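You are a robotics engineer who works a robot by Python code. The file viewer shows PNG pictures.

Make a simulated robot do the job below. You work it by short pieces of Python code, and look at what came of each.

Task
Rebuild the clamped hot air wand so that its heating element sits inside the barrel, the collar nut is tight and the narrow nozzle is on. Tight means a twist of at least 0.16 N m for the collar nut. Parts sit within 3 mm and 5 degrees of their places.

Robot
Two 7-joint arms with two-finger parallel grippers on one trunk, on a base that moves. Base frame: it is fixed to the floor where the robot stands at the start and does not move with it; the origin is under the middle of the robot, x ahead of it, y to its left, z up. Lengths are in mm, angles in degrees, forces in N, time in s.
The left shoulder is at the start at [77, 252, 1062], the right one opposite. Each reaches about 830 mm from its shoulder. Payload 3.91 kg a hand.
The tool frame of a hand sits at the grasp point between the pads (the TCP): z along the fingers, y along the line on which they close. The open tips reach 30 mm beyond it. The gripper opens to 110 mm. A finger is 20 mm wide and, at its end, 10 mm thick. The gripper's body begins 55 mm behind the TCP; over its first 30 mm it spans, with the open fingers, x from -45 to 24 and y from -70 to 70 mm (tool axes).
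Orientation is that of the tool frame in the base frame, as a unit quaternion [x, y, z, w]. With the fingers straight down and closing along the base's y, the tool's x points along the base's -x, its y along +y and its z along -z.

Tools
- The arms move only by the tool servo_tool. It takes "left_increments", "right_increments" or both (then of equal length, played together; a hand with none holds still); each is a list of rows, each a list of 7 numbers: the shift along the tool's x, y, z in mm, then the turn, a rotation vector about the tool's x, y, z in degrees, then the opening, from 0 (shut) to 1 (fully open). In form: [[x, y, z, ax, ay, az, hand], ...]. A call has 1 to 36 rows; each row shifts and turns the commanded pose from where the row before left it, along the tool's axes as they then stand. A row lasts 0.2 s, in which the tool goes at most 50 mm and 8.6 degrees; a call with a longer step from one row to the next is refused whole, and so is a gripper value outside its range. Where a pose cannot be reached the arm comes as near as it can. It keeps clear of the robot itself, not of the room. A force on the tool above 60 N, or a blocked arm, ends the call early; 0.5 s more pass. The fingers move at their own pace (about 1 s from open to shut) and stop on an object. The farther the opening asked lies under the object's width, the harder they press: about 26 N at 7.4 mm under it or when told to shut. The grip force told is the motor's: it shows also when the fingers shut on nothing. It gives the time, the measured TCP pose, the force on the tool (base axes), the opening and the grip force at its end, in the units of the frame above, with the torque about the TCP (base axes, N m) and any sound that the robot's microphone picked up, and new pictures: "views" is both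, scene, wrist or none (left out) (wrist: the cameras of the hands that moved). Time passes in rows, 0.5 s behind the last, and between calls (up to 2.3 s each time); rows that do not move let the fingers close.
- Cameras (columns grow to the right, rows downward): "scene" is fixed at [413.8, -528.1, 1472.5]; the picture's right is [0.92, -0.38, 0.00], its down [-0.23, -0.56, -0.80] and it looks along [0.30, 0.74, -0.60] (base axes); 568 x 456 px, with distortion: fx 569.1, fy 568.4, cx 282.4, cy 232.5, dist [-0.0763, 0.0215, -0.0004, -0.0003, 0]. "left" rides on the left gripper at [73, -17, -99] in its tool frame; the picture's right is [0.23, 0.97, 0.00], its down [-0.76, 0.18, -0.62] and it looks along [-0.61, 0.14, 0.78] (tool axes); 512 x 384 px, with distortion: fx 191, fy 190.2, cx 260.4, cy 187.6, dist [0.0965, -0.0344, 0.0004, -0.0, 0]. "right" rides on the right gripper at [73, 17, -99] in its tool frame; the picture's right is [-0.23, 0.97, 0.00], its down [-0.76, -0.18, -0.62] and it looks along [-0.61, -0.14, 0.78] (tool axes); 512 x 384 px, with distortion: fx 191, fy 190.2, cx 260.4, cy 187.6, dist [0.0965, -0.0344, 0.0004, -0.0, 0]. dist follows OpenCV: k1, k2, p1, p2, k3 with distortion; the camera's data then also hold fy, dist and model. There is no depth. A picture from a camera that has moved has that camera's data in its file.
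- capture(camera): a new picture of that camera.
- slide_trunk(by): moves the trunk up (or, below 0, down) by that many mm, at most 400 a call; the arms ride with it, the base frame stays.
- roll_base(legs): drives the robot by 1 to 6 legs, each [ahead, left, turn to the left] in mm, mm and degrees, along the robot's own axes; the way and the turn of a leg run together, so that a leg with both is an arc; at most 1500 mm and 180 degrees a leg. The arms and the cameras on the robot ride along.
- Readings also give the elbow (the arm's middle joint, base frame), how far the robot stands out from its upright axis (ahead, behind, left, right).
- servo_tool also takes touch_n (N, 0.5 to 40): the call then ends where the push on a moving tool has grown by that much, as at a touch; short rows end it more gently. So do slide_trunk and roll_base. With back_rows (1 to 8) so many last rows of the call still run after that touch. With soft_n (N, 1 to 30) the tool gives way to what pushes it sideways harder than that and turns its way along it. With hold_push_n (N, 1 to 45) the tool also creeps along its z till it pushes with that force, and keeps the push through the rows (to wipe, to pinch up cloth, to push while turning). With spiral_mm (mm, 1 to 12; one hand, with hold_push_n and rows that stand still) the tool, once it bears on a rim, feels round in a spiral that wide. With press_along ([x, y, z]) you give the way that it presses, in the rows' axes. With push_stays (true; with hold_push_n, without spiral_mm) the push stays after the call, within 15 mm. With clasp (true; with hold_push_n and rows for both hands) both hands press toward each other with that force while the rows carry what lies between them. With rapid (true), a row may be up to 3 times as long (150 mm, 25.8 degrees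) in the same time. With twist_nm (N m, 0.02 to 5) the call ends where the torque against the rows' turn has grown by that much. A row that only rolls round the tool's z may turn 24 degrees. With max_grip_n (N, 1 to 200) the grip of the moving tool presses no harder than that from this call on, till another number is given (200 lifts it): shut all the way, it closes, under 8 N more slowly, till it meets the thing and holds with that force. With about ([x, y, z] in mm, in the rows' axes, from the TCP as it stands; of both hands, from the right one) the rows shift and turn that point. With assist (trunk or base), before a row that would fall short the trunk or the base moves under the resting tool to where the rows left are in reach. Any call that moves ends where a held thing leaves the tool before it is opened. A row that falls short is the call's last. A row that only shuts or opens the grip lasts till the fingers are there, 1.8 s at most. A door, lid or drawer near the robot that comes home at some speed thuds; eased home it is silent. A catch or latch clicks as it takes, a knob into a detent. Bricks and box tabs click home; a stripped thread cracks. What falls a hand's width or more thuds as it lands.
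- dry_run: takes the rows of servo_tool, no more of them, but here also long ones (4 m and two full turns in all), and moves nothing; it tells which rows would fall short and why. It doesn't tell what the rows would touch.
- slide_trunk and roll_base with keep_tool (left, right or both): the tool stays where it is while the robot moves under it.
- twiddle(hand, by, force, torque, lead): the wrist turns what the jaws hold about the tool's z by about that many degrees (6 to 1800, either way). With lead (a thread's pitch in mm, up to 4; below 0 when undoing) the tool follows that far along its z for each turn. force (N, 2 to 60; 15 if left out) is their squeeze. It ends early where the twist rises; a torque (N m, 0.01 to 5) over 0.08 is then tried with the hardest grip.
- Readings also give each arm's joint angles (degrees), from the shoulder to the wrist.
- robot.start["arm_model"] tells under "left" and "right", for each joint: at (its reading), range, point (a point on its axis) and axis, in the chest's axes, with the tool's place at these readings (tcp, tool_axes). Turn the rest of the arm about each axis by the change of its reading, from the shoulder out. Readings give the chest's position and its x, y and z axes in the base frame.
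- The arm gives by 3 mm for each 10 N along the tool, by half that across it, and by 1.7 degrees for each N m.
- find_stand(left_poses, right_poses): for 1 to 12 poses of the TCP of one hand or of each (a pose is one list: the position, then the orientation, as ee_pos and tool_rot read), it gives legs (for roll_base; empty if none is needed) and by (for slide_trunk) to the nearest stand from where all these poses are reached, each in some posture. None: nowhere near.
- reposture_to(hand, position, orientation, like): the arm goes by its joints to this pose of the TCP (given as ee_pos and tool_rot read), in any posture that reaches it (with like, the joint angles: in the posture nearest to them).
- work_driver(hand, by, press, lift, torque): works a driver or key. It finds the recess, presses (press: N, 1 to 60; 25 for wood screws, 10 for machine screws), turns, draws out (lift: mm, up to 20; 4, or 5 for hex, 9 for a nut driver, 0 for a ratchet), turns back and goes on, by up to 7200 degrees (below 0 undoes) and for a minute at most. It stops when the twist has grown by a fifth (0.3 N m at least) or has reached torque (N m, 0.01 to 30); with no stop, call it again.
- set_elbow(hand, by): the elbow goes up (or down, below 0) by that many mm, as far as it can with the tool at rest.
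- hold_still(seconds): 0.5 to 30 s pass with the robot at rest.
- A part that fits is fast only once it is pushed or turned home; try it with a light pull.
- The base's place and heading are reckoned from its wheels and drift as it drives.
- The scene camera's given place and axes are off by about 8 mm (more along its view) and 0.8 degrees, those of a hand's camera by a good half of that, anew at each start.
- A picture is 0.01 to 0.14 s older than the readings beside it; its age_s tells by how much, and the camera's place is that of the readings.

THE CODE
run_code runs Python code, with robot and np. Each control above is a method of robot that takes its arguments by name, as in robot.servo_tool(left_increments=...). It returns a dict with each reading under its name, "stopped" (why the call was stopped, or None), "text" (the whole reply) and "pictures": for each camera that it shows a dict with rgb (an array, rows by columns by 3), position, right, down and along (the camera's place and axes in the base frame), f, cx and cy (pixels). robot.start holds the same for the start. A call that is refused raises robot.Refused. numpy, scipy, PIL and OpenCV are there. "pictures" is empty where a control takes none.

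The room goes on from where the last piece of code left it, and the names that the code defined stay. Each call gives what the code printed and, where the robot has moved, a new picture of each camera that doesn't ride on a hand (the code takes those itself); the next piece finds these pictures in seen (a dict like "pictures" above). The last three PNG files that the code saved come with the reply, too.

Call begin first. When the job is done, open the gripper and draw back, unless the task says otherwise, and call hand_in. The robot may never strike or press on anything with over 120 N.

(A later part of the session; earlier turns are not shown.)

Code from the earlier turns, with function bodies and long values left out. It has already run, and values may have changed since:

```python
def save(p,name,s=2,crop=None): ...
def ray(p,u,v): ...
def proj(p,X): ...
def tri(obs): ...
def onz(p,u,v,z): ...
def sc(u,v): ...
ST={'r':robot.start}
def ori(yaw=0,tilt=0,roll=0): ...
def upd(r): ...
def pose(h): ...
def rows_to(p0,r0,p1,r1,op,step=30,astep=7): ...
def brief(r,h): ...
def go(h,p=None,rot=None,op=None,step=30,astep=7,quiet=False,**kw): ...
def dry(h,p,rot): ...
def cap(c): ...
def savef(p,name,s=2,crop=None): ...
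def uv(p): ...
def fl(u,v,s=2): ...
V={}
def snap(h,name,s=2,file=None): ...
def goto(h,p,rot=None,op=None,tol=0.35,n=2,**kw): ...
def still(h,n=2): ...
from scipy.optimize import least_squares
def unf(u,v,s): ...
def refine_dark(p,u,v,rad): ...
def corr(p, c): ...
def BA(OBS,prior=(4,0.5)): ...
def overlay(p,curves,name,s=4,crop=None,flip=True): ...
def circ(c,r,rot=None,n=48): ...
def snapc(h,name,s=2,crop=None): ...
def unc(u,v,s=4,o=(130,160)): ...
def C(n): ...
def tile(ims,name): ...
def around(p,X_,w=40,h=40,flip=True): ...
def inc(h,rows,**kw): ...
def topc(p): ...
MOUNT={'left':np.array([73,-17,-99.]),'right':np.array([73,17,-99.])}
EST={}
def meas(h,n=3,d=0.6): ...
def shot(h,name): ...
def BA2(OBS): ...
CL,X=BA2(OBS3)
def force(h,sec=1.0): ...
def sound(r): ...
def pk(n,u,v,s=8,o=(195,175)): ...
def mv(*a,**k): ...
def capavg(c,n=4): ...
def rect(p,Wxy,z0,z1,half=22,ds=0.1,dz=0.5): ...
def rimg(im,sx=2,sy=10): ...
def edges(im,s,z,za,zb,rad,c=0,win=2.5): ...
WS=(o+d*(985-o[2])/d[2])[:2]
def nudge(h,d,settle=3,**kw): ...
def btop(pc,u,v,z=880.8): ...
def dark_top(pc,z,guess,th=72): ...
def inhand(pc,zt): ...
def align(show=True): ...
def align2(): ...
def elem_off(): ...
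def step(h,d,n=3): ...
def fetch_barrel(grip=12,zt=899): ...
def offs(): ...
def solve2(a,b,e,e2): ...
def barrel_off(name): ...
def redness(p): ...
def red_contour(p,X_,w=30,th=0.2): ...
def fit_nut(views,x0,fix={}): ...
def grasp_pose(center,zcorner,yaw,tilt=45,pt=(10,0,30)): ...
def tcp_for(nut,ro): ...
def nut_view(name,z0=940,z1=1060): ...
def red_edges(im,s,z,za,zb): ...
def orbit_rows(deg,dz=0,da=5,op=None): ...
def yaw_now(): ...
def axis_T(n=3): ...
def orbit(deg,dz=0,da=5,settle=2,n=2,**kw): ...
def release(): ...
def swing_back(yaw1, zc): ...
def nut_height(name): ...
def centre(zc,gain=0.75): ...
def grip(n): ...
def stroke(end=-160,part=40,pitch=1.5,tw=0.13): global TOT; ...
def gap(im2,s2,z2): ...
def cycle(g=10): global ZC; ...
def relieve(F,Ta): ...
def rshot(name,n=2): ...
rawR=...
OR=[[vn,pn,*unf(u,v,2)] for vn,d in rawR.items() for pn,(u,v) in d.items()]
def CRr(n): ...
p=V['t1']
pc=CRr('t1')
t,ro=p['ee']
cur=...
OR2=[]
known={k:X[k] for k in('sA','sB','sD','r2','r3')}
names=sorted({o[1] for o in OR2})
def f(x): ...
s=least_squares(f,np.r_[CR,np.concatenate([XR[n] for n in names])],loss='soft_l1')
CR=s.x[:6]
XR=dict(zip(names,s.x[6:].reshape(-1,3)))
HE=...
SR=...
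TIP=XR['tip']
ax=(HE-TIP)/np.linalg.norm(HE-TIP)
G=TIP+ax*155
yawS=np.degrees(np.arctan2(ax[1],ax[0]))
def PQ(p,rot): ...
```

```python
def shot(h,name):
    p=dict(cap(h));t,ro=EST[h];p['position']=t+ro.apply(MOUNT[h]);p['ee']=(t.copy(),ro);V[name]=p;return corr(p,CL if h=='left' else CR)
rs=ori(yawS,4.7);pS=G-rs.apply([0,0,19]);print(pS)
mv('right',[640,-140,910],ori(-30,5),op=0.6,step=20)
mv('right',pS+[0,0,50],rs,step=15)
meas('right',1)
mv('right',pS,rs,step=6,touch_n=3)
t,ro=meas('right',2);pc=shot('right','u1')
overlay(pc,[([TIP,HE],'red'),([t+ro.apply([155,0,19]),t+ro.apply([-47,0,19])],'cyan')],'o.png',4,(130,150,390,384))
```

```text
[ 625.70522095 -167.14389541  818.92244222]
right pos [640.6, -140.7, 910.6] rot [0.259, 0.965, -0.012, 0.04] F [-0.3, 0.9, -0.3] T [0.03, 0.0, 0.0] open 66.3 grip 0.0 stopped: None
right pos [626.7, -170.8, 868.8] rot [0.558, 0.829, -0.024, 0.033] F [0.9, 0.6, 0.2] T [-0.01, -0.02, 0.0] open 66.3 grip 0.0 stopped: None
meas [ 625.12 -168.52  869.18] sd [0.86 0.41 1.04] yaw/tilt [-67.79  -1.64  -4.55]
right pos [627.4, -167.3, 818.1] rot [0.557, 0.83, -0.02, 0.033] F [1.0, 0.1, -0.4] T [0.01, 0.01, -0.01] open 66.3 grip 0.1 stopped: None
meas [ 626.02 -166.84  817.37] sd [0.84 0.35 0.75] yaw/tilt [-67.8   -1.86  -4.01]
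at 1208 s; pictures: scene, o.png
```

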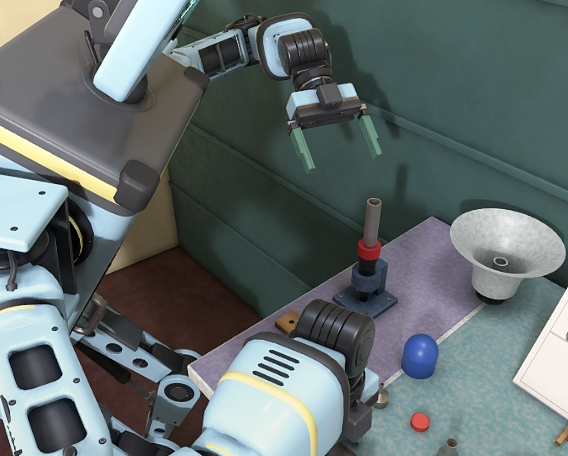

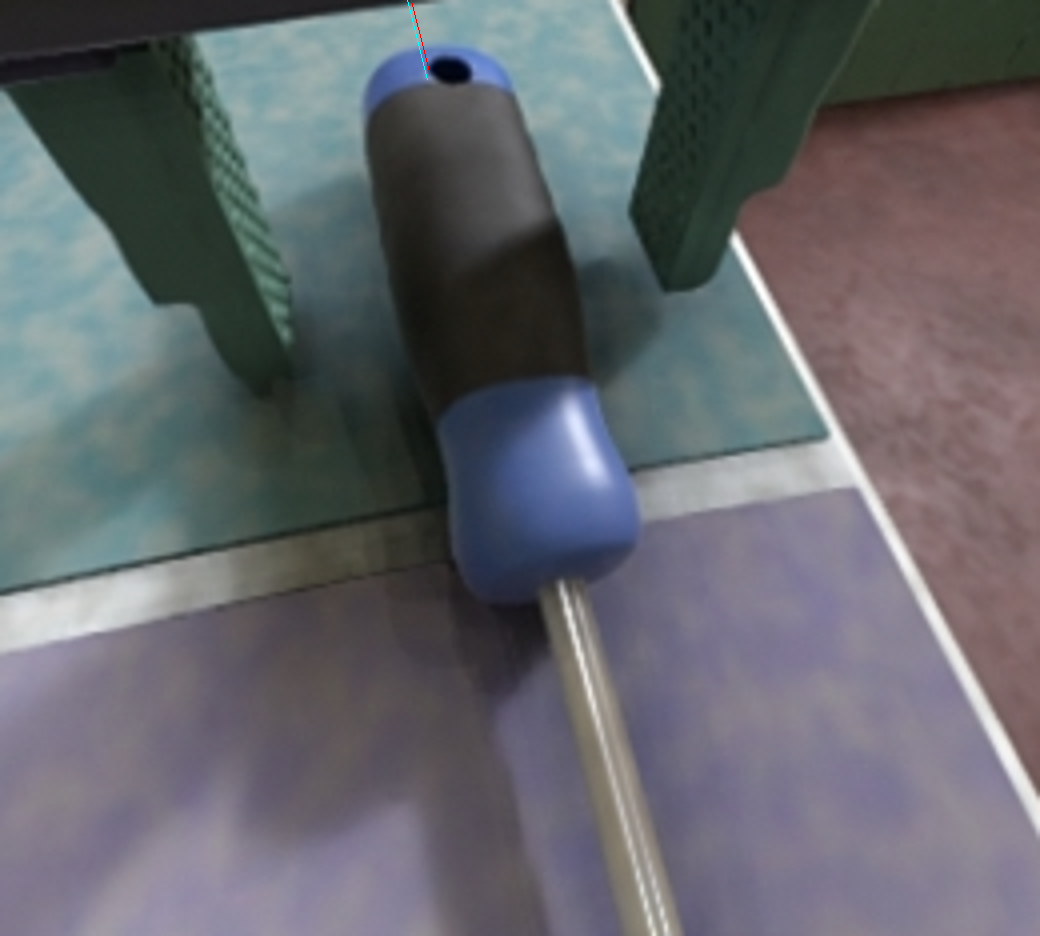

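```python
mv('right',op=0.36,settle=3)
mv('right',op=0.0,max_grip_n=24,settle=7);force('right')
SD_HOME=(EST['right'][0].copy(),EST['right'][1]);shot('right','u2')
TIPT=SD_HOME[1].inv().apply(TIP-SD_HOME[0]);print(TIPT)
nudge('right',np.array([0,0,25.]),step=4)
force('right');shot('right','u3')
tile([overlay(V[n],[],None,2.5,(170,150,370,384)) for n in('u2','u3')],'o.png')
```

```text
right pos [625.7, -166.4, 817.1] rot [0.557, 0.83, -0.02, 0.033] F [0.3, -0.5, -0.3] T [-0.01, 0.03, 0.02] open 39.6 grip 0.1 stopped: None
right pos [625.6, -166.4, 817.1] rot [0.557, 0.83, -0.02, 0.033] F [0.1, -0.1, 0.2] T [-0.03, -0.03, 0.01] open 32.4 grip 26.1 stopped: None
F [ 0.   0.3 -0.8] T [ 0.01  0.   -0.01] open 32.4 grip 26.2
[154.62254009  -0.32390424  18.36447804]
F [ 0.8 -0.8 -0.8] T [-0.04 -0.02 -0.04] open 32.4 grip 25.6
at 1216 s; pictures: scene, o.png
```

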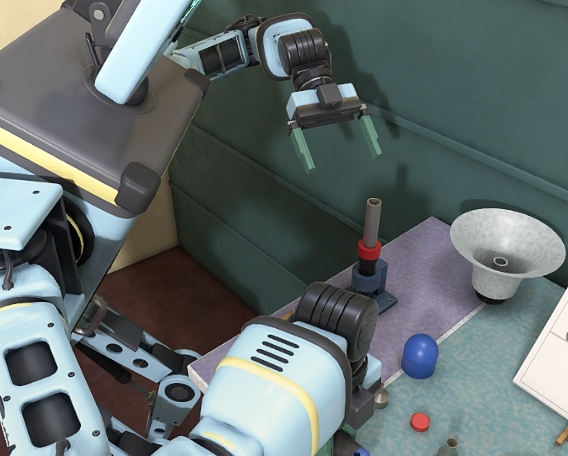

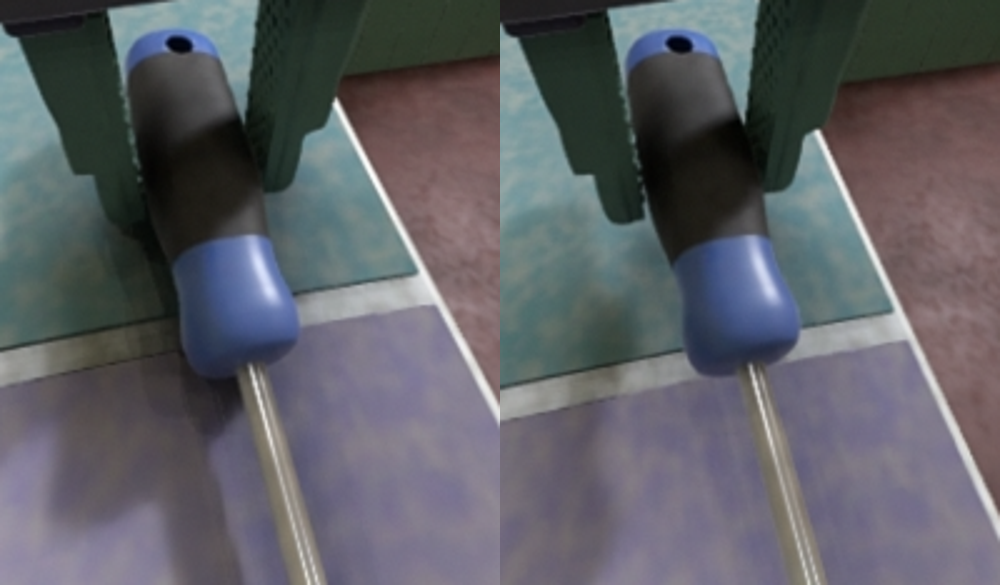

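```python
mv('right',[650,-170,1020],ori(-50,15),step=20)
mv('right',[700,-120,1130],ori(-15,55),step=20)
rv=ori(5,90)
mv('right',[740,-50,1200],rv,step=20)
t,ro=meas('right',1);print('tip',(t+ro.apply(TIPT)).round(1),ST['r']['right_joint angles'])
pT=np.array([800.4,81.2,1020])-rv.apply(TIPT);print(pT)
dry('right',pT,rv)
savef(cap('left'),'l.png',2)
```

```text
right pos [650.5, -171.3, 1022.6] rot [0.419, 0.898, -0.056, 0.118] F [0.5, -0.5, -0.7] T [-0.03, 0.0, 0.01] open 32.4 grip 25.9 stopped: None
right pos [700.3, -117.7, 1131.2] rot [0.116, 0.88, -0.062, 0.457] F [0.4, -0.2, -0.9] T [0.01, 0.0, 0.0] open 32.4 grip 25.6 stopped: None
right pos [740.3, -49.6, 1199.8] rot [-0.033, 0.708, 0.028, 0.705] F [0.4, 0.4, -0.8] T [0.06, 0.01, 0.0] open 32.4 grip 26.1 stopped: None
meas [ 742.09  -49.37 1199.64] sd [0.75 0.69 0.8 ] yaw/tilt [ 87.31 -85.05  87.06]
tip [ 759.8  -48.8 1044.9] [132.4, 53.9, -68.6, 136.2, -143.0, 56.5, -109.0]
[ 782.07717423   79.92210196 1174.62254009]
every row is in reach
at 1223 s; pictures: scene, l.png
```

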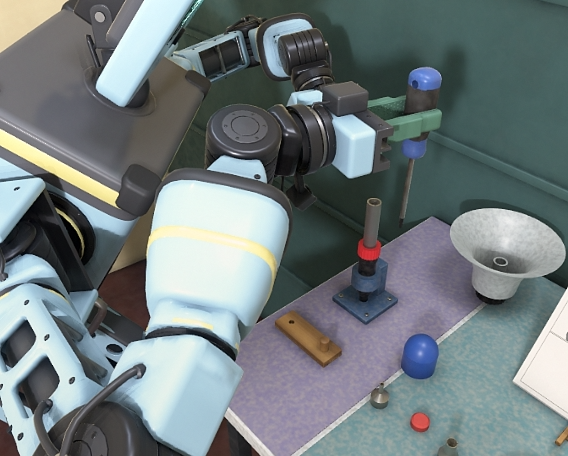

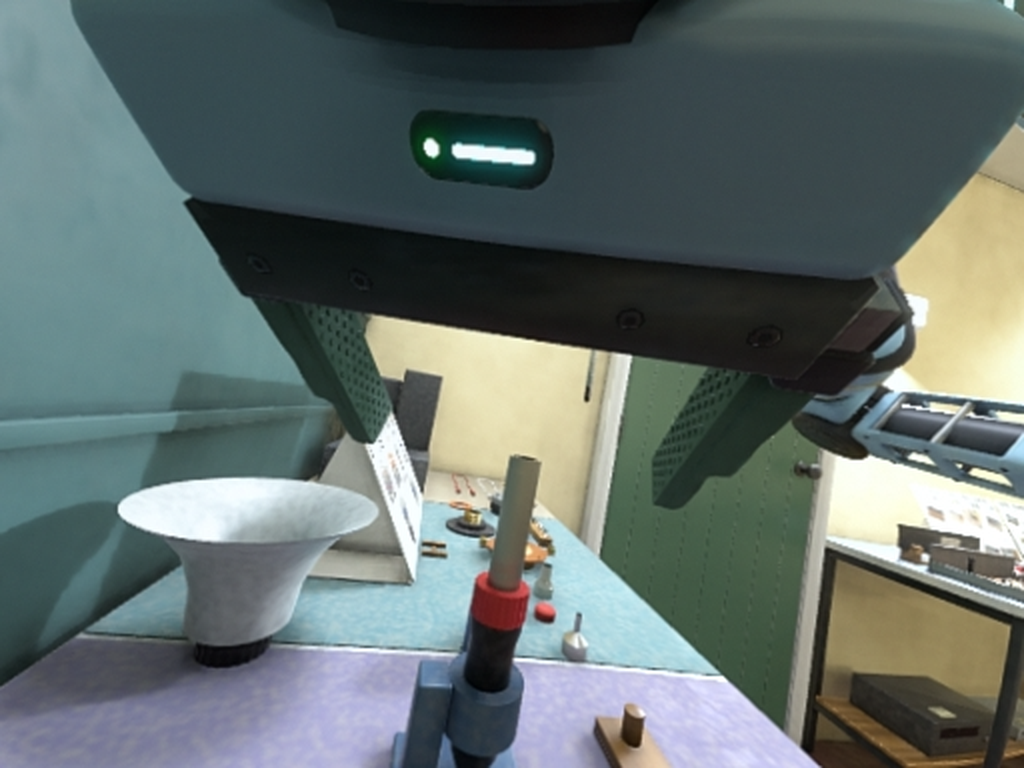

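```python
mv('right',pT+[0,0,15],rv,step=15,touch_n=5)
mv('right',pT-[0,0,18],rv,step=6,touch_n=3)
t,ro=meas('right',2);print('tip',(t+ro.apply(TIPT)).round(1))
def side_view(z0=950,z1=1060):
    t,ro=EST['left'];p=dict(capavg('left',3));p['position']=t+ro.apply(MOUNT['left']);pc=corr(p,CL)
    SE=capavg('scene',3)
    im2,s2,z2,e2=rect(pc,[800.4,81.2],z0,z1,half=30);im,s,z,e=rect(SE,WS,z0,z1,half=30)
    tile([rimg(im,1,4),rimg(im2,1,4)],'o.png');return im,s,z,e,im2,s2,z2,e2
im,s,z,e,im2,s2,z2,e2=side_view()
print(e,e2)
```

```text
right pos [779.3, 77.8, 1191.3] rot [-0.031, 0.708, 0.031, 0.705] F [0.7, -0.4, -0.6] T [-0.01, -0.01, 0.01] open 32.4 grip 26.0 stopped: None
right pos [781.3, 80.6, 1158.4] rot [-0.031, 0.708, 0.031, 0.705] F [0.4, -0.9, -1.4] T [0.01, 0.0, 0.01] open 32.4 grip 26.2 stopped: None
meas [ 782.24   80.16 1157.77] sd [1.11 0.38 0.45] yaw/tilt [ 87.32 -84.81  87.32]
tip [ 799.9   81.5 1003.1]
[ 0.83494908 -0.55032721  0.        ] [-0.99816493 -0.06055395  0.        ]
at 1233 s; pictures: scene, o.png
```

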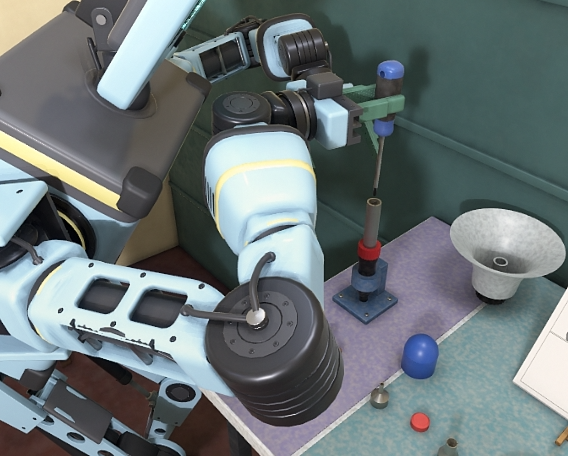

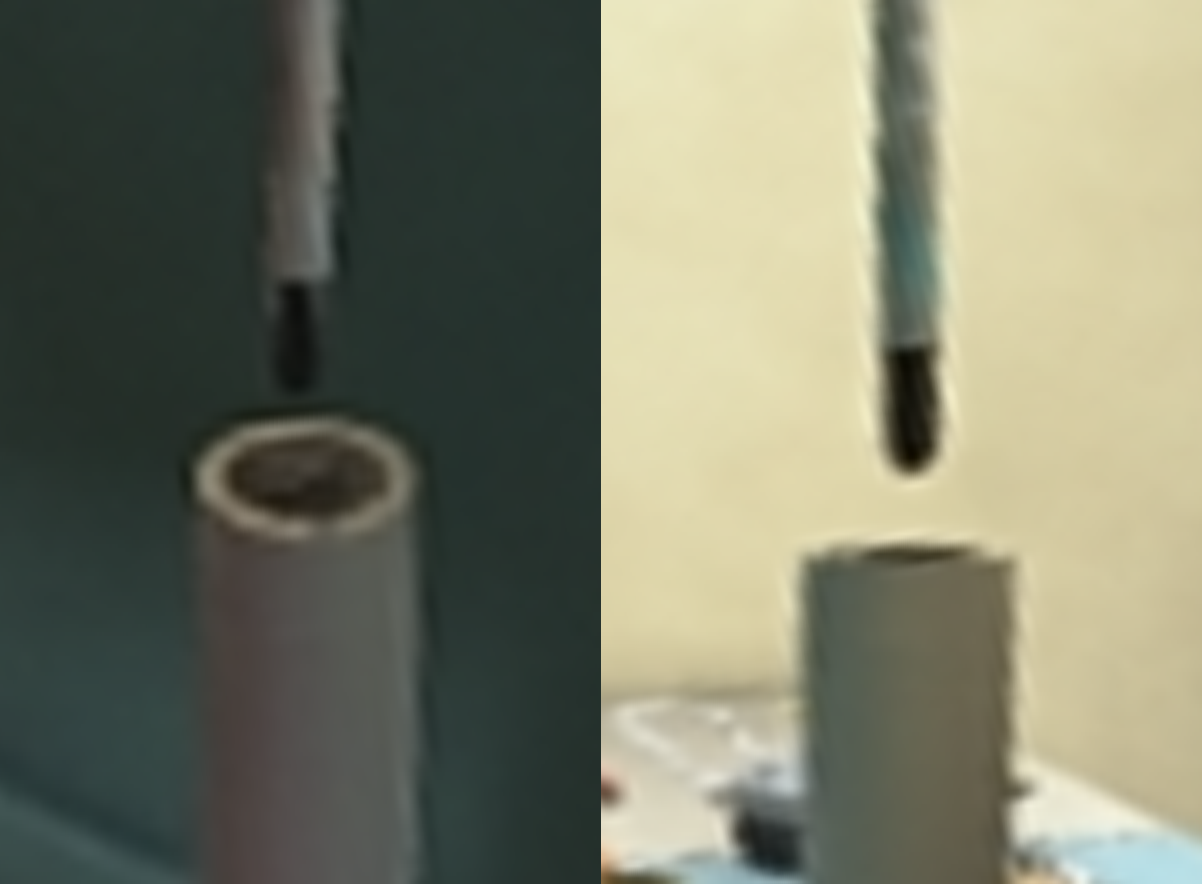

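```python
r=nudge('right',np.array([0.3,-0.6,-19.]),step=1.5,touch_n=2);brief(r,'right')
f0=r['right_mean force'][2] if 'right_mean force' in r else -0.8
allh=[]
for j in range(16):
    r,hs=step('right',[0,0,-0.5]);allh+=hs
    if r['right_mean force'][2]-f0>4 or hs:break
r=nudge('right',np.array([0,0,3.]),step=1.5);brief(r,'right')
r=nudge('right',np.array([0,0,30.]),step=3);brief(r,'right')
print(allh)
```

```text
right pos [781.0, 79.2, 1138.9] rot [-0.031, 0.707, 0.031, 0.706] F [-0.1, -0.2, -0.7] T [-0.05, 0.04, -0.02] open 32.4 grip 25.9 stopped: None
[ 782.5   79.6 1138.3] [781.0, 79.3, 1139.0] [0.01, 0.1, -1.17] [0.0, 0.03, -0.03] 32.4 []
[ 782.5   79.6 1137.8] [781.3, 78.6, 1138.9] [0.01, 0.0, -1.07] [0.01, 0.0, 0.02] 32.4 []
[ 782.5   79.6 1137.3] [781.3, 78.5, 1139.0] [0.1, -0.06, -0.82] [0.03, 0.01, 0.0] 32.4 []
[ 782.5   79.6 1136.8] [782.4, 79.7, 1137.2] [-0.16, 0.15, -0.84] [-0.02, 0.03, 0.03] 32.4 []
[ 782.5   79.6 1136.3] [780.5, 79.3, 1135.8] [-0.02, -0.04, -0.26] [-0.02, -0.02, 0.02] 32.4 []
[ 782.5   79.6 1135.8] [780.5, 79.5, 1135.4] [0.24, -0.12, -0.89] [-0.02, 0.03, -0.01] 32.4 []
[ 782.5   79.6 1135.3] [779.8, 80.7, 1135.6] [-0.14, 0.09, -1.13] [0.0, 0.01, 0.0] 32.4 []
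[ 782.5   79.6 1134.8] [780.1, 80.5, 1135.3] [-0.06, -0.21, -0.86] [-0.02, 0.03, 0.0] 32.4 []
[ 782.5   79.6 1134.3] [782.0, 80.2, 1135.0] [-0.05, 0.05, -0.74] [0.0, 0.02, -0.04] 32.4 []
[ 782.5   79.6 1133.8] [781.9, 80.2, 1135.0] [0.04, -0.34, -0.74] [0.02, 0.02, -0.01] 32.4 []
[ 782.5   79.6 1133.3] [781.3, 79.8, 1135.5] [0.37, 0.02, -0.8] [-0.02, 0.03, -0.02] 32.4 []
[ 782.5   79.6 1132.8] [781.4, 80.0, 1133.7] [-0.11, -0.01, -0.6] [0.01, 0.04, -0.02] 32.4 []
[ 782.5   79.6 1132.3] [781.1, 79.9, 1133.6] [0.25, 0.15, -0.96] [-0.03, 0.0, 0.01] 32.4 []
[ 782.5   79.6 1131.8] [781.2, 79.8, 1133.6] [-0.1, -0.08, -0.93] [-0.02, 0.02, 0.0] 32.4 []
[ 782.5   79.6 1131.3] [781.0, 79.8, 1133.6] [0.01, 0.4, 2.28] [0.0, -0.06, -0.01] 32.4 ['heard: snap']
right pos [779.3, 78.5, 1134.4] rot [-0.031, 0.708, 0.031, 0.705] F [0.4, 0.2, -0.9] T [-0.01, 0.02, 0.02] open 32.4 grip 26.6 stopped: None
right pos [780.9, 77.2, 1165.5] rot [-0.031, 0.708, 0.031, 0.705] F [0.3, 0.1, -0.4] T [-0.03, 0.0, 0.01] open 32.4 grip 26.0 stopped: None
['heard: snap']
at 1253 s; pictures: scene
```

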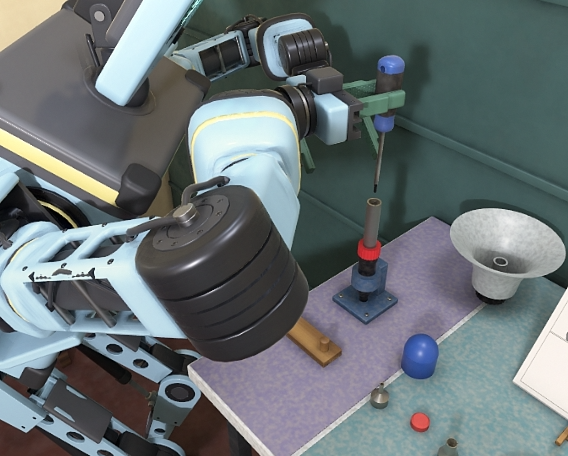

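```python
mv('right',pT+[0,0,25],rv,step=10)
mv('right',[740,-50,1200],rv,step=20)
mv('right',[700,-120,1130],ori(-15,55),step=20)
mv('right',[650,-170,1020],ori(-50,15),step=20)
mv('right',SD_HOME[0]+[0,0,40],SD_HOME[1],step=20)
meas('right',2)
mv('right',SD_HOME[0]+[0,0,8],SD_HOME[1],step=5,touch_n=3)
r=nudge('right',np.array([0,0,-11.]),step=0.7,touch_n=2);brief(r,'right')
shot('right','u4')
tile([overlay(V[n],[],None,2.5,(170,150,370,384)) for n in('u2','u4')],'o.png')
```

```text
right pos [780.6, 78.1, 1201.7] rot [-0.029, 0.704, 0.034, 0.708] F [-0.6, 0.2, -0.1] T [-0.01, 0.03, -0.01] open 32.4 grip 25.3 stopped: None
right pos [741.1, -52.0, 1200.7] rot [-0.03, 0.705, 0.034, 0.708] F [-0.3, -0.5, -1.4] T [-0.02, 0.01, -0.01] open 32.4 grip 26.2 stopped: None
right pos [698.3, -120.3, 1129.5] rot [0.117, 0.878, -0.059, 0.46] F [0.1, 0.2, -0.8] T [-0.02, 0.01, 0.0] open 32.4 grip 25.9 stopped: None
right pos [644.9, -168.8, 1021.5] rot [0.422, 0.897, -0.052, 0.118] F [0.1, -0.5, -0.8] T [-0.05, -0.01, -0.01] open 32.4 grip 25.6 stopped: None
right pos [623.2, -167.5, 856.4] rot [0.556, 0.83, -0.018, 0.034] F [-0.8, -0.3, -0.3] T [0.0, -0.02, 0.02] open 32.4 grip 25.9 stopped: None
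meas [ 624.49 -167.69  856.91] sd [0.72 0.84 0.77] yaw/tilt [-67.71  -2.09  -3.89]
right pos [626.9, -165.0, 826.8] rot [0.558, 0.829, -0.02, 0.032] F [-0.1, 0.5, -0.5] T [-0.05, -0.03, 0.03] open 32.4 grip 25.6 stopped: None
   >> stopped in row 13 (right hand): the force on the tool changed by as much as was asked; the commanded pose now lies on the row's line, as far along as the tool got
right pos [626.5, -165.4, 818.7] rot [0.558, 0.829, -0.02, 0.031] F [0.0, 0.5, 0.9] T [0.04, 0.02, 0.0] open 32.4 grip 26.0 stopped: stopped in row 13 (right hand): the force on the tool changed by as much as was asked; the commanded pose now lies on the row's line, as far along as the tool got
at 1270 s; pictures: scene, o.png
```

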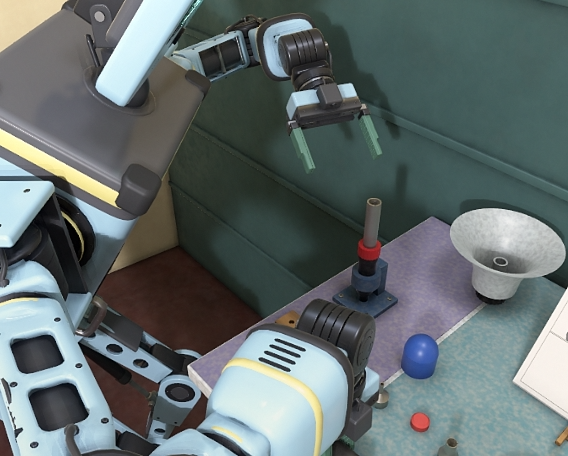

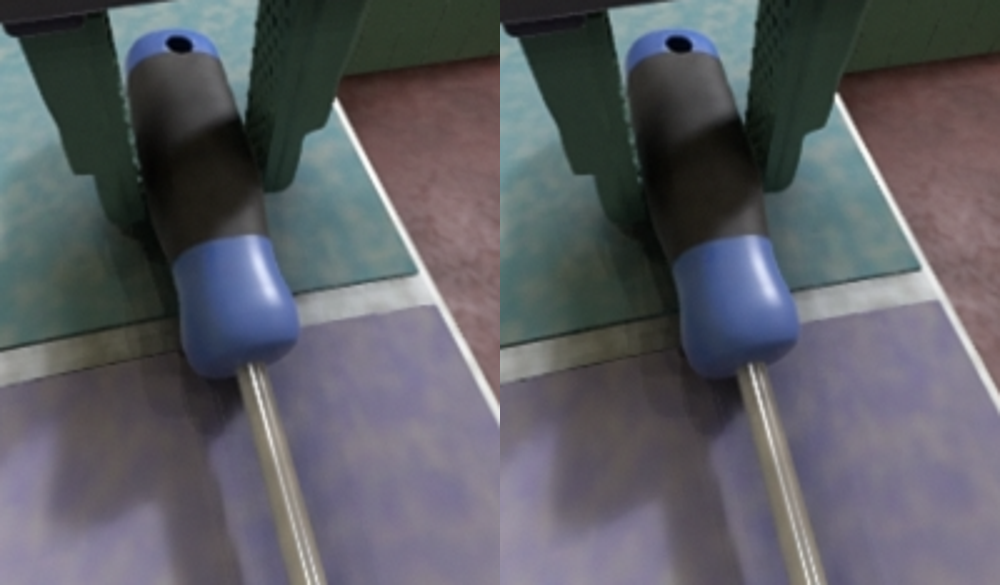

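```python
mv('right',op=0.35,settle=6);force('right',1.5)
mv('right',op=0.5,settle=4);force('right',2);shot('right','u5')
t,ro=EST['right']
mv('right',t+[0,0,80],ro,step=12)
shot('right','u6')
NZ=XR['noz']
mv('right',[NZ[0],NZ[1],890],ori(-100),op=0.45,step=20)
mv('right',[NZ[0],NZ[1],850],ori(-100),step=10,touch_n=3)
meas('right',3);shot('right','v1')
mv('right',[NZ[0],NZ[1],850],ori(-10),step=10)
meas('right',3);shot('right','v2')
tile([overlay(V[n],[],None,2.5,(170,150,370,384)) for n in('u5','u6')],'o.png')
cur=[(circ([NZ[0],NZ[1],783.3],13),'yellow'),(circ([NZ[0],NZ[1],796],13),'red'),(circ([NZ[0],NZ[1],821.7],3),'cyan')]
ims=[]
for n in('v1','v2'):
    cr=around(CRr(n),[NZ[0],NZ[1],800],30,34);print(n,cr);ims.append(overlay(CRr(n),cur,None,10,cr))
tile(ims,'o2.png')
```

```text
right pos [626.6, -165.4, 818.8] rot [0.558, 0.829, -0.02, 0.031] F [-0.3, 0.5, -0.4] T [-0.02, 0.01, 0.02] open 38.6 grip 0.0 stopped: None
F [0.  0.2 0.3] T [ 0.01  0.   -0.02] open 38.6 grip 0.1
right pos [626.6, -165.4, 818.8] rot [0.558, 0.829, -0.02, 0.031] F [0.3, -0.4, 0.6] T [0.03, 0.01, 0.02] open 54.7 grip 0.0 stopped: None
F [-0.1  0.3  0. ] T [-0.03 -0.01  0.  ] open 54.7 grip 0.2
right pos [625.7, -164.1, 897.5] rot [0.557, 0.829, -0.019, 0.032] F [-0.8, -0.1, 0.9] T [0.01, 0.03, 0.0] open 54.7 grip 0.1 stopped: None
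right pos [725.1, -106.7, 890.2] rot [0.766, 0.643, 0.002, 0.001] F [-0.8, -0.2, 0.8] T [-0.02, -0.02, -0.01] open 49.7 grip 0.0 stopped: None
right pos [724.2, -107.0, 848.8] rot [0.765, 0.644, 0.002, 0.001] F [-0.8, -0.2, 0.0] T [-0.03, 0.0, 0.01] open 49.7 grip 0.1 stopped: None
meas [ 725.34 -107.69  849.03] sd [0.62 0.77 0.66] yaw/tilt [-9.982e+01 -2.500e-01  6.000e-02]
right pos [725.5, -109.0, 850.9] rot [0.087, 0.996, -0.002, 0.0] F [-0.2, -0.5, 0.1] T [0.01, -0.03, 0.0] open 49.7 grip 0.1 stopped: None
meas [ 725.69 -108.79  850.49] sd [0.41 0.61 0.47] yaw/tilt [-10.1    0.02  -0.23]
v1 (218, 199, 278, 267)
v2 (218, 200, 278, 268)
at 1292 s; pictures: scene, o.png, o2.png
```

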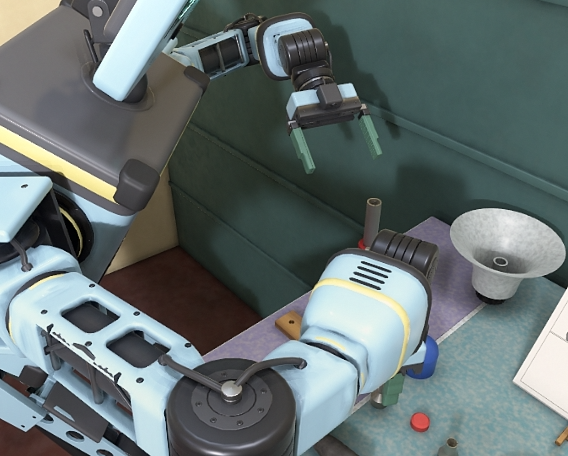

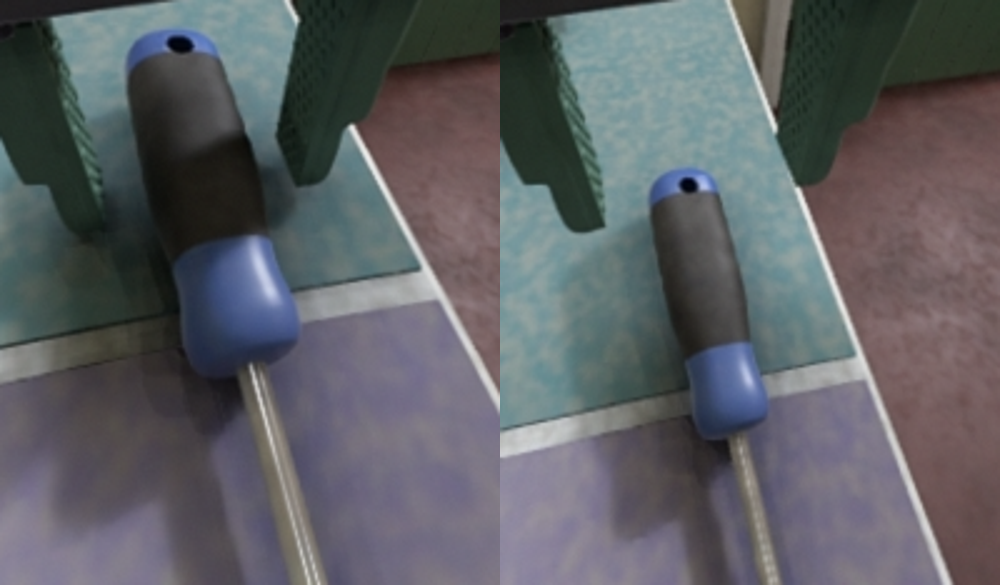

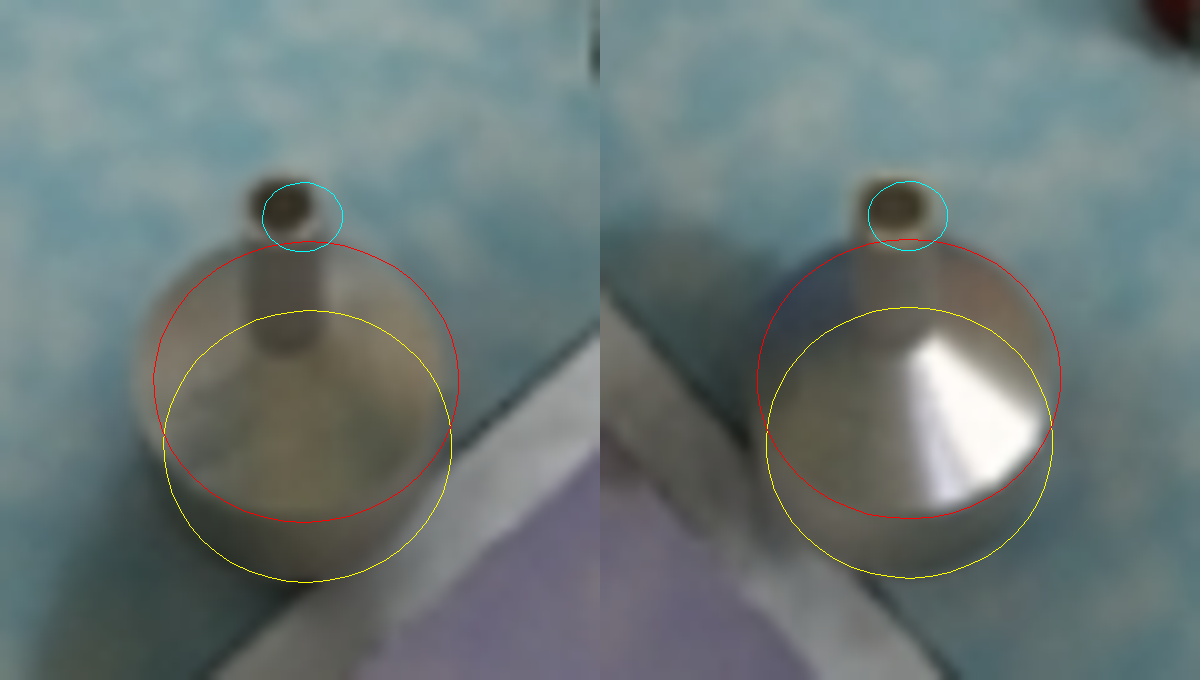

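```python
NZ,res=tri([(CRr('v1'),*unc(279,205,10,(218,199))),(CRr('v2'),*unc(293,207,10,(218,200)))]);print(NZ,res)
mv('right',[NZ[0],NZ[1],820],ori(-10),step=5,touch_n=3)
r=nudge('right',np.array([0,0,-10.]),step=0.6,touch_n=2);brief(r,'right')
nudge('right',np.array([0,0,2.]))
t,ro=meas('right',3,d=0.4)
d=np.r_[NZ[:2]-t[:2],0];print(d)
if np.linalg.norm(d)>0.6:nudge('right',d*0.8)
t,ro=EST['right'];pc=shot('right','v3')
cur=[(circ([t[0],t[1],783.3],13.2),'yellow'),(circ([t[0],t[1],796],13.2),'red'),(circ([t[0],t[1],NZ[2]],3),'cyan')]
overlay(pc,cur,'o.png',8,(190,165,310,275))
```

```text
[ 727.  -108.5  822.7] [1.0, 1.0]
right pos [726.9, -108.6, 818.8] rot [0.088, 0.996, -0.002, 0.0] F [-0.7, -0.3, -0.1] T [0.0, 0.02, 0.01] open 49.7 grip 0.0 stopped: None
   >> stopped in row 16 (right hand): the force on the tool changed by as much as was asked; the commanded pose now lies on the row's line, as far along as the tool got
right pos [726.4, -107.4, 812.1] rot [0.088, 0.996, -0.002, 0.0] F [-0.4, -0.6, -0.1] T [-0.01, 0.01, 0.02] open 49.7 grip 0.1 stopped: stopped in row 16 (right hand): the force on the tool changed by as much as was asked; the commanded pose now lies on the row's line, as far along as the tool got
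meas [ 726.75 -107.86  813.04] sd [0.58 0.71 0.98] yaw/tilt [-10.1    0.02  -0.23]
[ 0.2483117  -0.64221453  0.        ]
at 1303 s; pictures: scene, o.png
```

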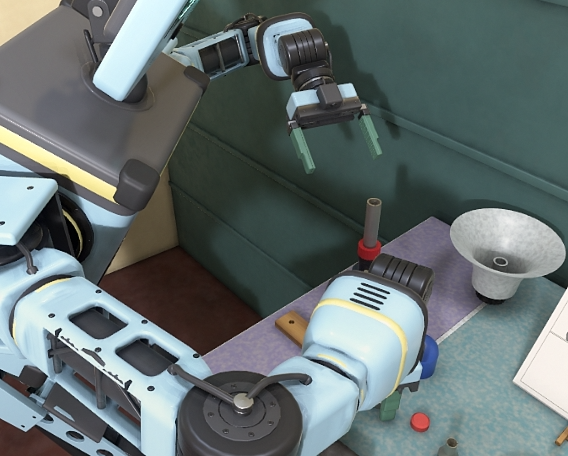

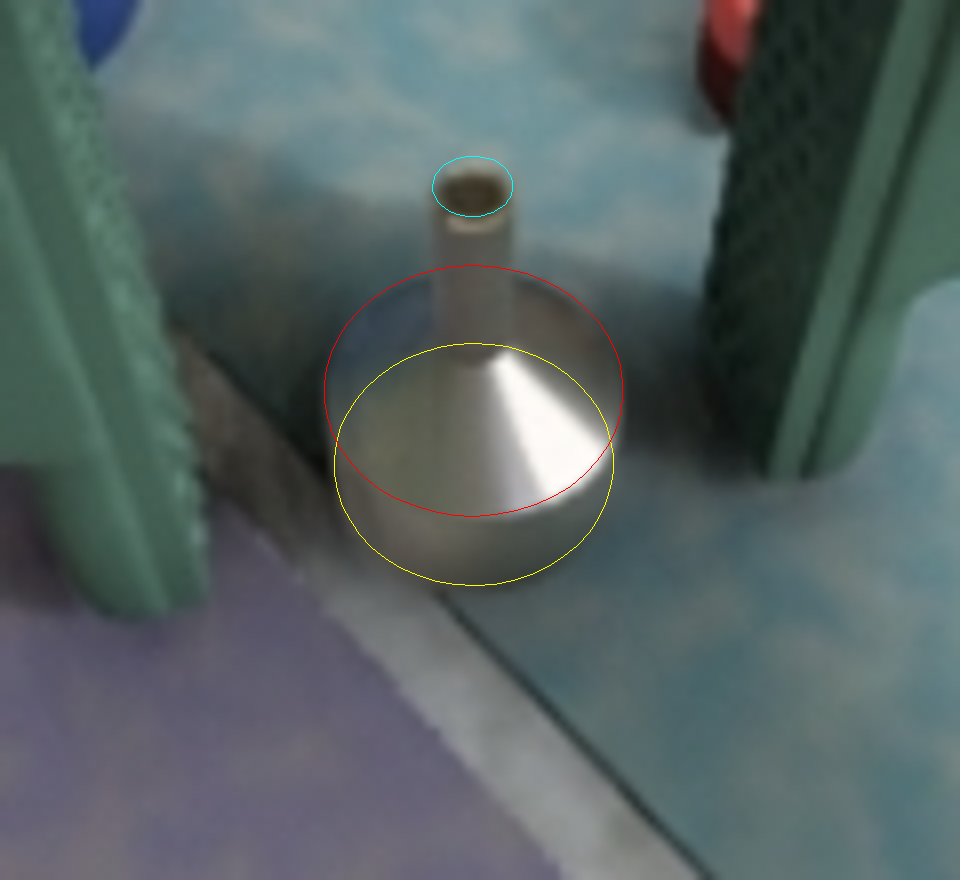

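```python
mv('right',op=0.29,settle=3)
mv('right',op=0.0,max_grip_n=24,settle=7);force('right');shot('right','v4')
t,ro=EST['right']
mv('right',t+[0,0,30],ro,step=5)
shot('right','v5')
mv('right',[t[0],t[1],1055],ori(-10),step=20)
dry('right',[800.4,81.2,1055],ori(-10))
mv('right',[800.4,81.2,1055],ori(-10),step=15,touch_n=5)
mv('right',[800.4,81.2,1030],ori(-10),step=6,touch_n=3)
t,ro=meas('right',3);pc=shot('right','v6')
tile([overlay(V[n],[],None,4,(190,165,310,295)) for n in('v4','v5','v6')],'o2.png')
def noz_view(z0=950,z1=1050):
    t,ro=EST['left'];p=dict(capavg('left',3));p['position']=t+ro.apply(MOUNT['left']);pl=corr(p,CL)
    t,ro=EST['right'];p=dict(capavg('right',3));p['position']=t+ro.apply(MOUNT['right']);pr=corr(p,CR)
    a=rect(pl,[800.4,81.2],z0,z1,half=25);b=rect(pr,[800.4,81.2],z0-30,z1,half=25)
    tile([rimg(a[0],1,4),rimg(b[0],1,3.1)],'o.png');return a,b
a,b=noz_view();print(a[3],b[3],ST['r']['right_joint angles'])
```

```text
right pos [726.6, -107.9, 814.4] rot [0.088, 0.996, -0.002, 0.0] F [0.0, 1.0, 0.4] T [0.0, 0.0, -0.01] open 31.6 grip 0.0 stopped: None
right pos [726.6, -107.9, 814.4] rot [0.088, 0.996, -0.002, 0.0] F [0.3, -0.4, 1.0] T [0.03, 0.02, -0.01] open 25.0 grip 26.0 stopped: None
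F [ 0.6  0.3 -0.2] T [ 0.01 -0.04  0.  ] open 25.0 grip 25.8
right pos [727.0, -109.9, 844.2] rot [0.088, 0.996, -0.002, 0.0] F [-0.2, 0.2, 0.4] T [-0.07, 0.02, 0.01] open 25.0 grip 26.0 stopped: None
right pos [727.3, -112.1, 1056.0] rot [0.088, 0.996, 0.003, -0.001] F [0.7, 0.2, 0.3] T [0.0, -0.01, 0.02] open 25.0 grip 26.0 stopped: None
every row is in reach
right pos [802.4, 77.4, 1057.5] rot [0.088, 0.996, 0.004, -0.001] F [-0.5, -0.2, -0.3] T [-0.01, -0.01, 0.02] open 25.0 grip 26.3 stopped: None
right pos [800.2, 78.0, 1030.4] rot [0.088, 0.996, 0.003, -0.001] F [0.2, 0.3, 0.4] T [0.03, 0.01, 0.02] open 25.0 grip 26.1 stopped: None
meas [ 800.64   78.26 1030.73] sd [0.62 0.65 0.69] yaw/tilt [-10.1    0.08   0.35]
[-0.99816492 -0.06055399  0.        ] [-0.3427619  -0.93942231  0.        ] [141.6, 6.8, -88.1, 82.1, -70.9, 96.3, -120.4]
at 1325 s; pictures: scene, o2.png, o.png
```

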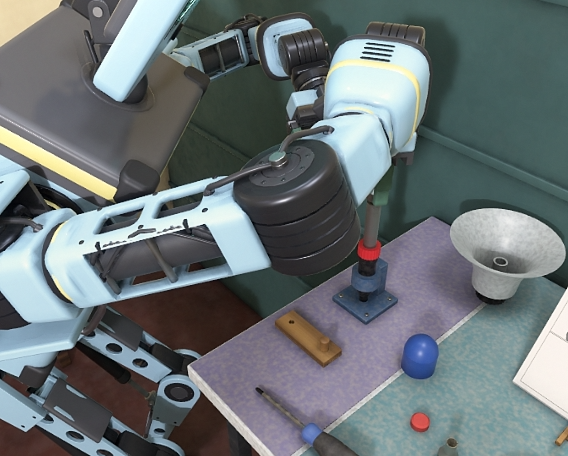

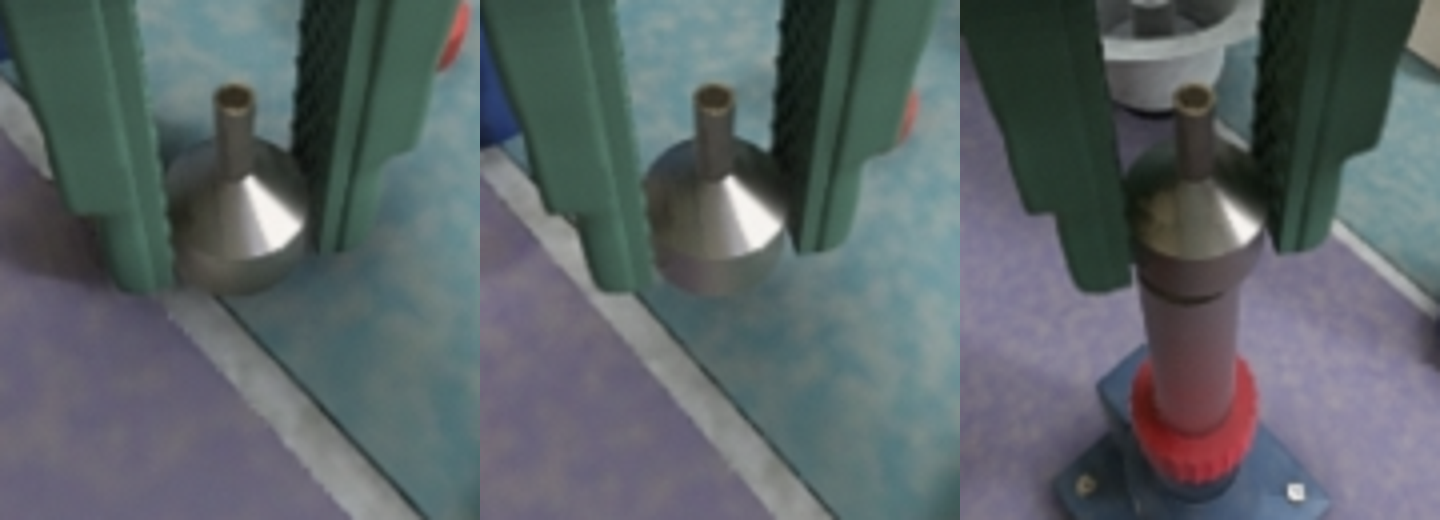

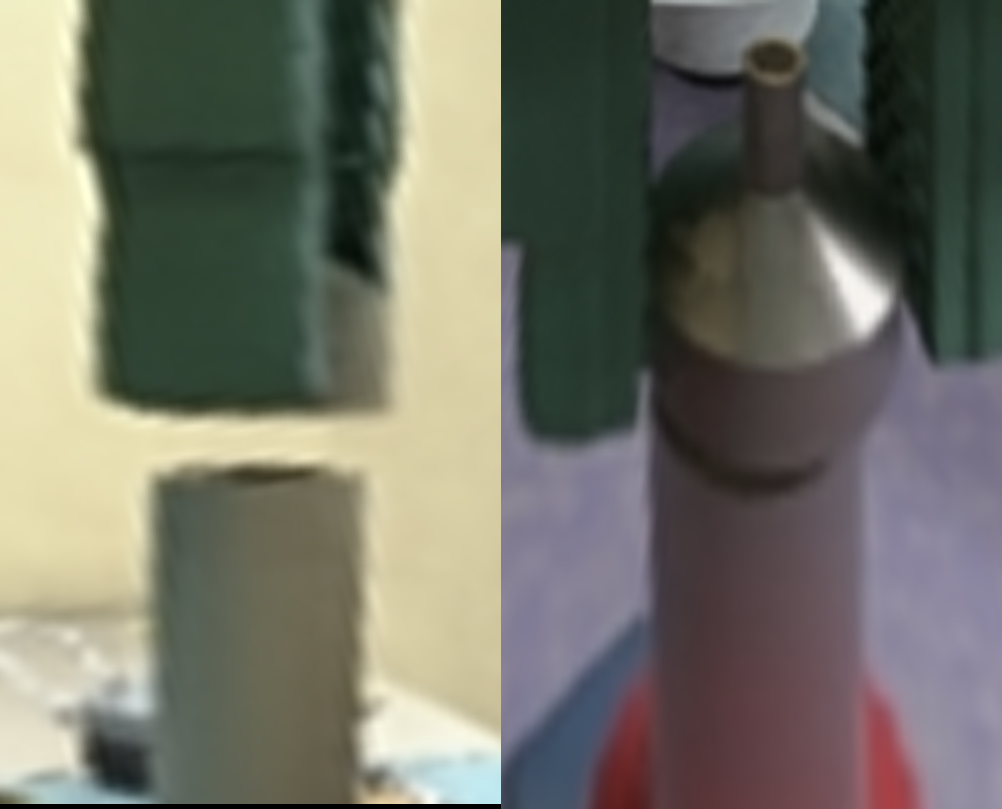

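```python
def noz_off(a,b):
    t,ro=EST['right'];zb=t[2]-30.8
    im,s,z,eL=a;bl=edges(im,s,z,960,980,10.7,c=0.7)
    nr=edges(im,s,z,zb+2,zb+11,13,c=1.0)
    im,s,z,eR=b;br=edges(im,s,z,945,965,10.7,c=0.5)
    m=(z>zb+37)&(z<zb+41);prof=im[m].mean(0).sum(1);w=np.abs(s-1)<5
    sp=edges(im,s,z,zb+28,zb+35,3.1,c=1.0,win=2.5)
    print('left: barrel',bl,'nozzle(left edge is finger)',nr,'right edge',round(nr[0]+nr[1]/2,2),'| right: barrel',br,'spout',sp)
d=solve2(-0.25,-1.75,a[3],b[3]);print(d)
nudge('right',d+[0,0,-5],step=2,touch_n=3)
a,b=noz_view();noz_off(a,b)
```

```text
[0.14056067 1.81156136 0.        ]
left: barrel (np.float64(0.71), np.float64(21.07)) nozzle(left edge is finger) (np.float64(-0.59), np.float64(27.73)) right edge 13.28 | right: barrel (np.float64(0.03), np.float64(21.34)) spout (np.float64(0.36), np.float64(6.33))
at 1326 s; pictures: scene, o.png
```

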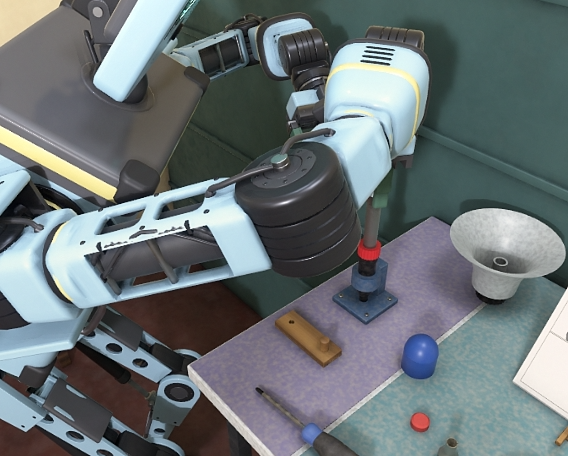

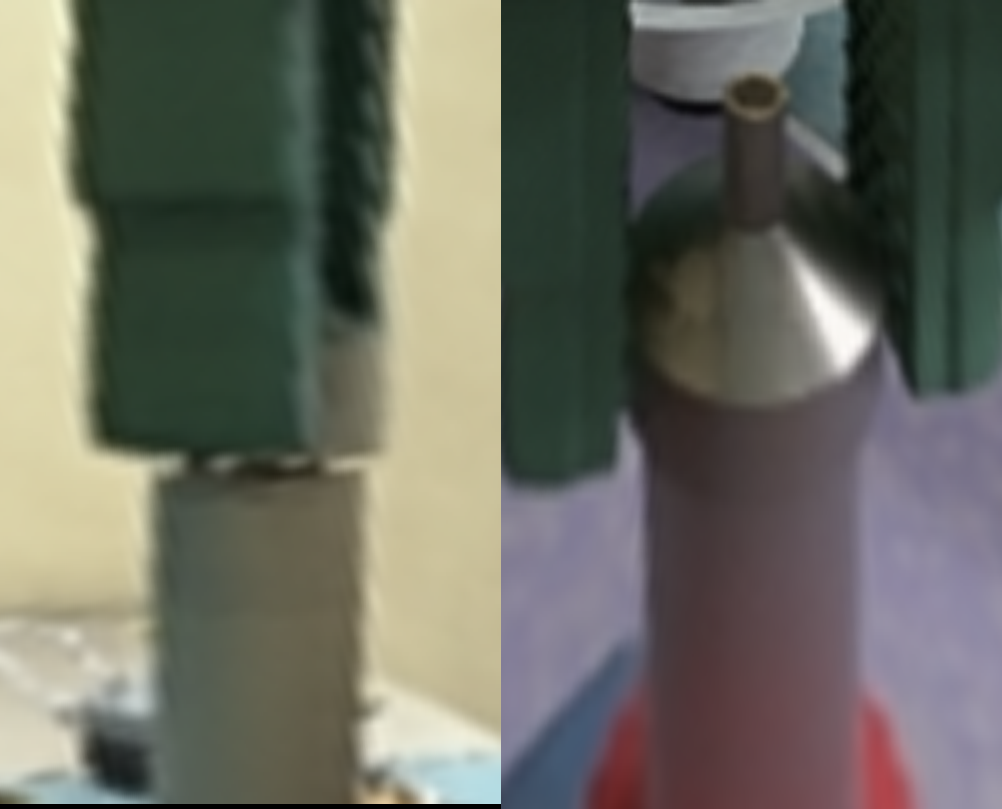

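```python
nudge('right',solve2(0.1,-0.2,a[3],b[3]))
for j in range(30):
    r,hs=step('right',[0,0,-0.7])
    F=np.array(r['right_mean force'])
    if F[2]>4 or np.linalg.norm(F[:2])>4 or hs:break
a,b=noz_view()
```

```text
[ 800.7   80.3 1025. ] [801.0, 81.4, 1024.0] [0.02, -0.1, -0.3] [-0.01, -0.02, 0.0] 25.0 []
[ 800.7   80.3 1024.3] [801.0, 81.4, 1024.0] [0.05, 0.27, -0.07] [-0.03, 0.04, -0.01] 25.0 []
[ 800.7   80.3 1023.6] [801.0, 81.4, 1024.0] [0.14, -0.38, -0.04] [0.0, 0.0, -0.01] 25.0 []
[ 800.7   80.3 1022.9] [801.4, 81.4, 1023.3] [-0.09, 0.33, 0.21] [-0.04, 0.02, 0.01] 25.0 []
[ 800.7   80.3 1022.2] [800.7, 81.9, 1022.5] [-0.28, -0.07, -0.15] [0.0, -0.01, 0.01] 25.0 []
[ 800.7   80.3 1021.5] [801.3, 80.7, 1021.6] [0.14, -0.12, -0.28] [-0.04, 0.0, -0.01] 25.0 []
[ 800.7   80.3 1020.8] [800.7, 82.7, 1022.9] [-0.09, -0.44, -0.27] [-0.02, 0.02, -0.02] 25.0 []
[ 800.7   80.3 1020.1] [799.6, 80.6, 1020.9] [0.99, -1.33, 0.8] [-0.02, -0.07, -0.02] 25.0 ['heard: pop']
at 1334 s; pictures: scene, o.png
```

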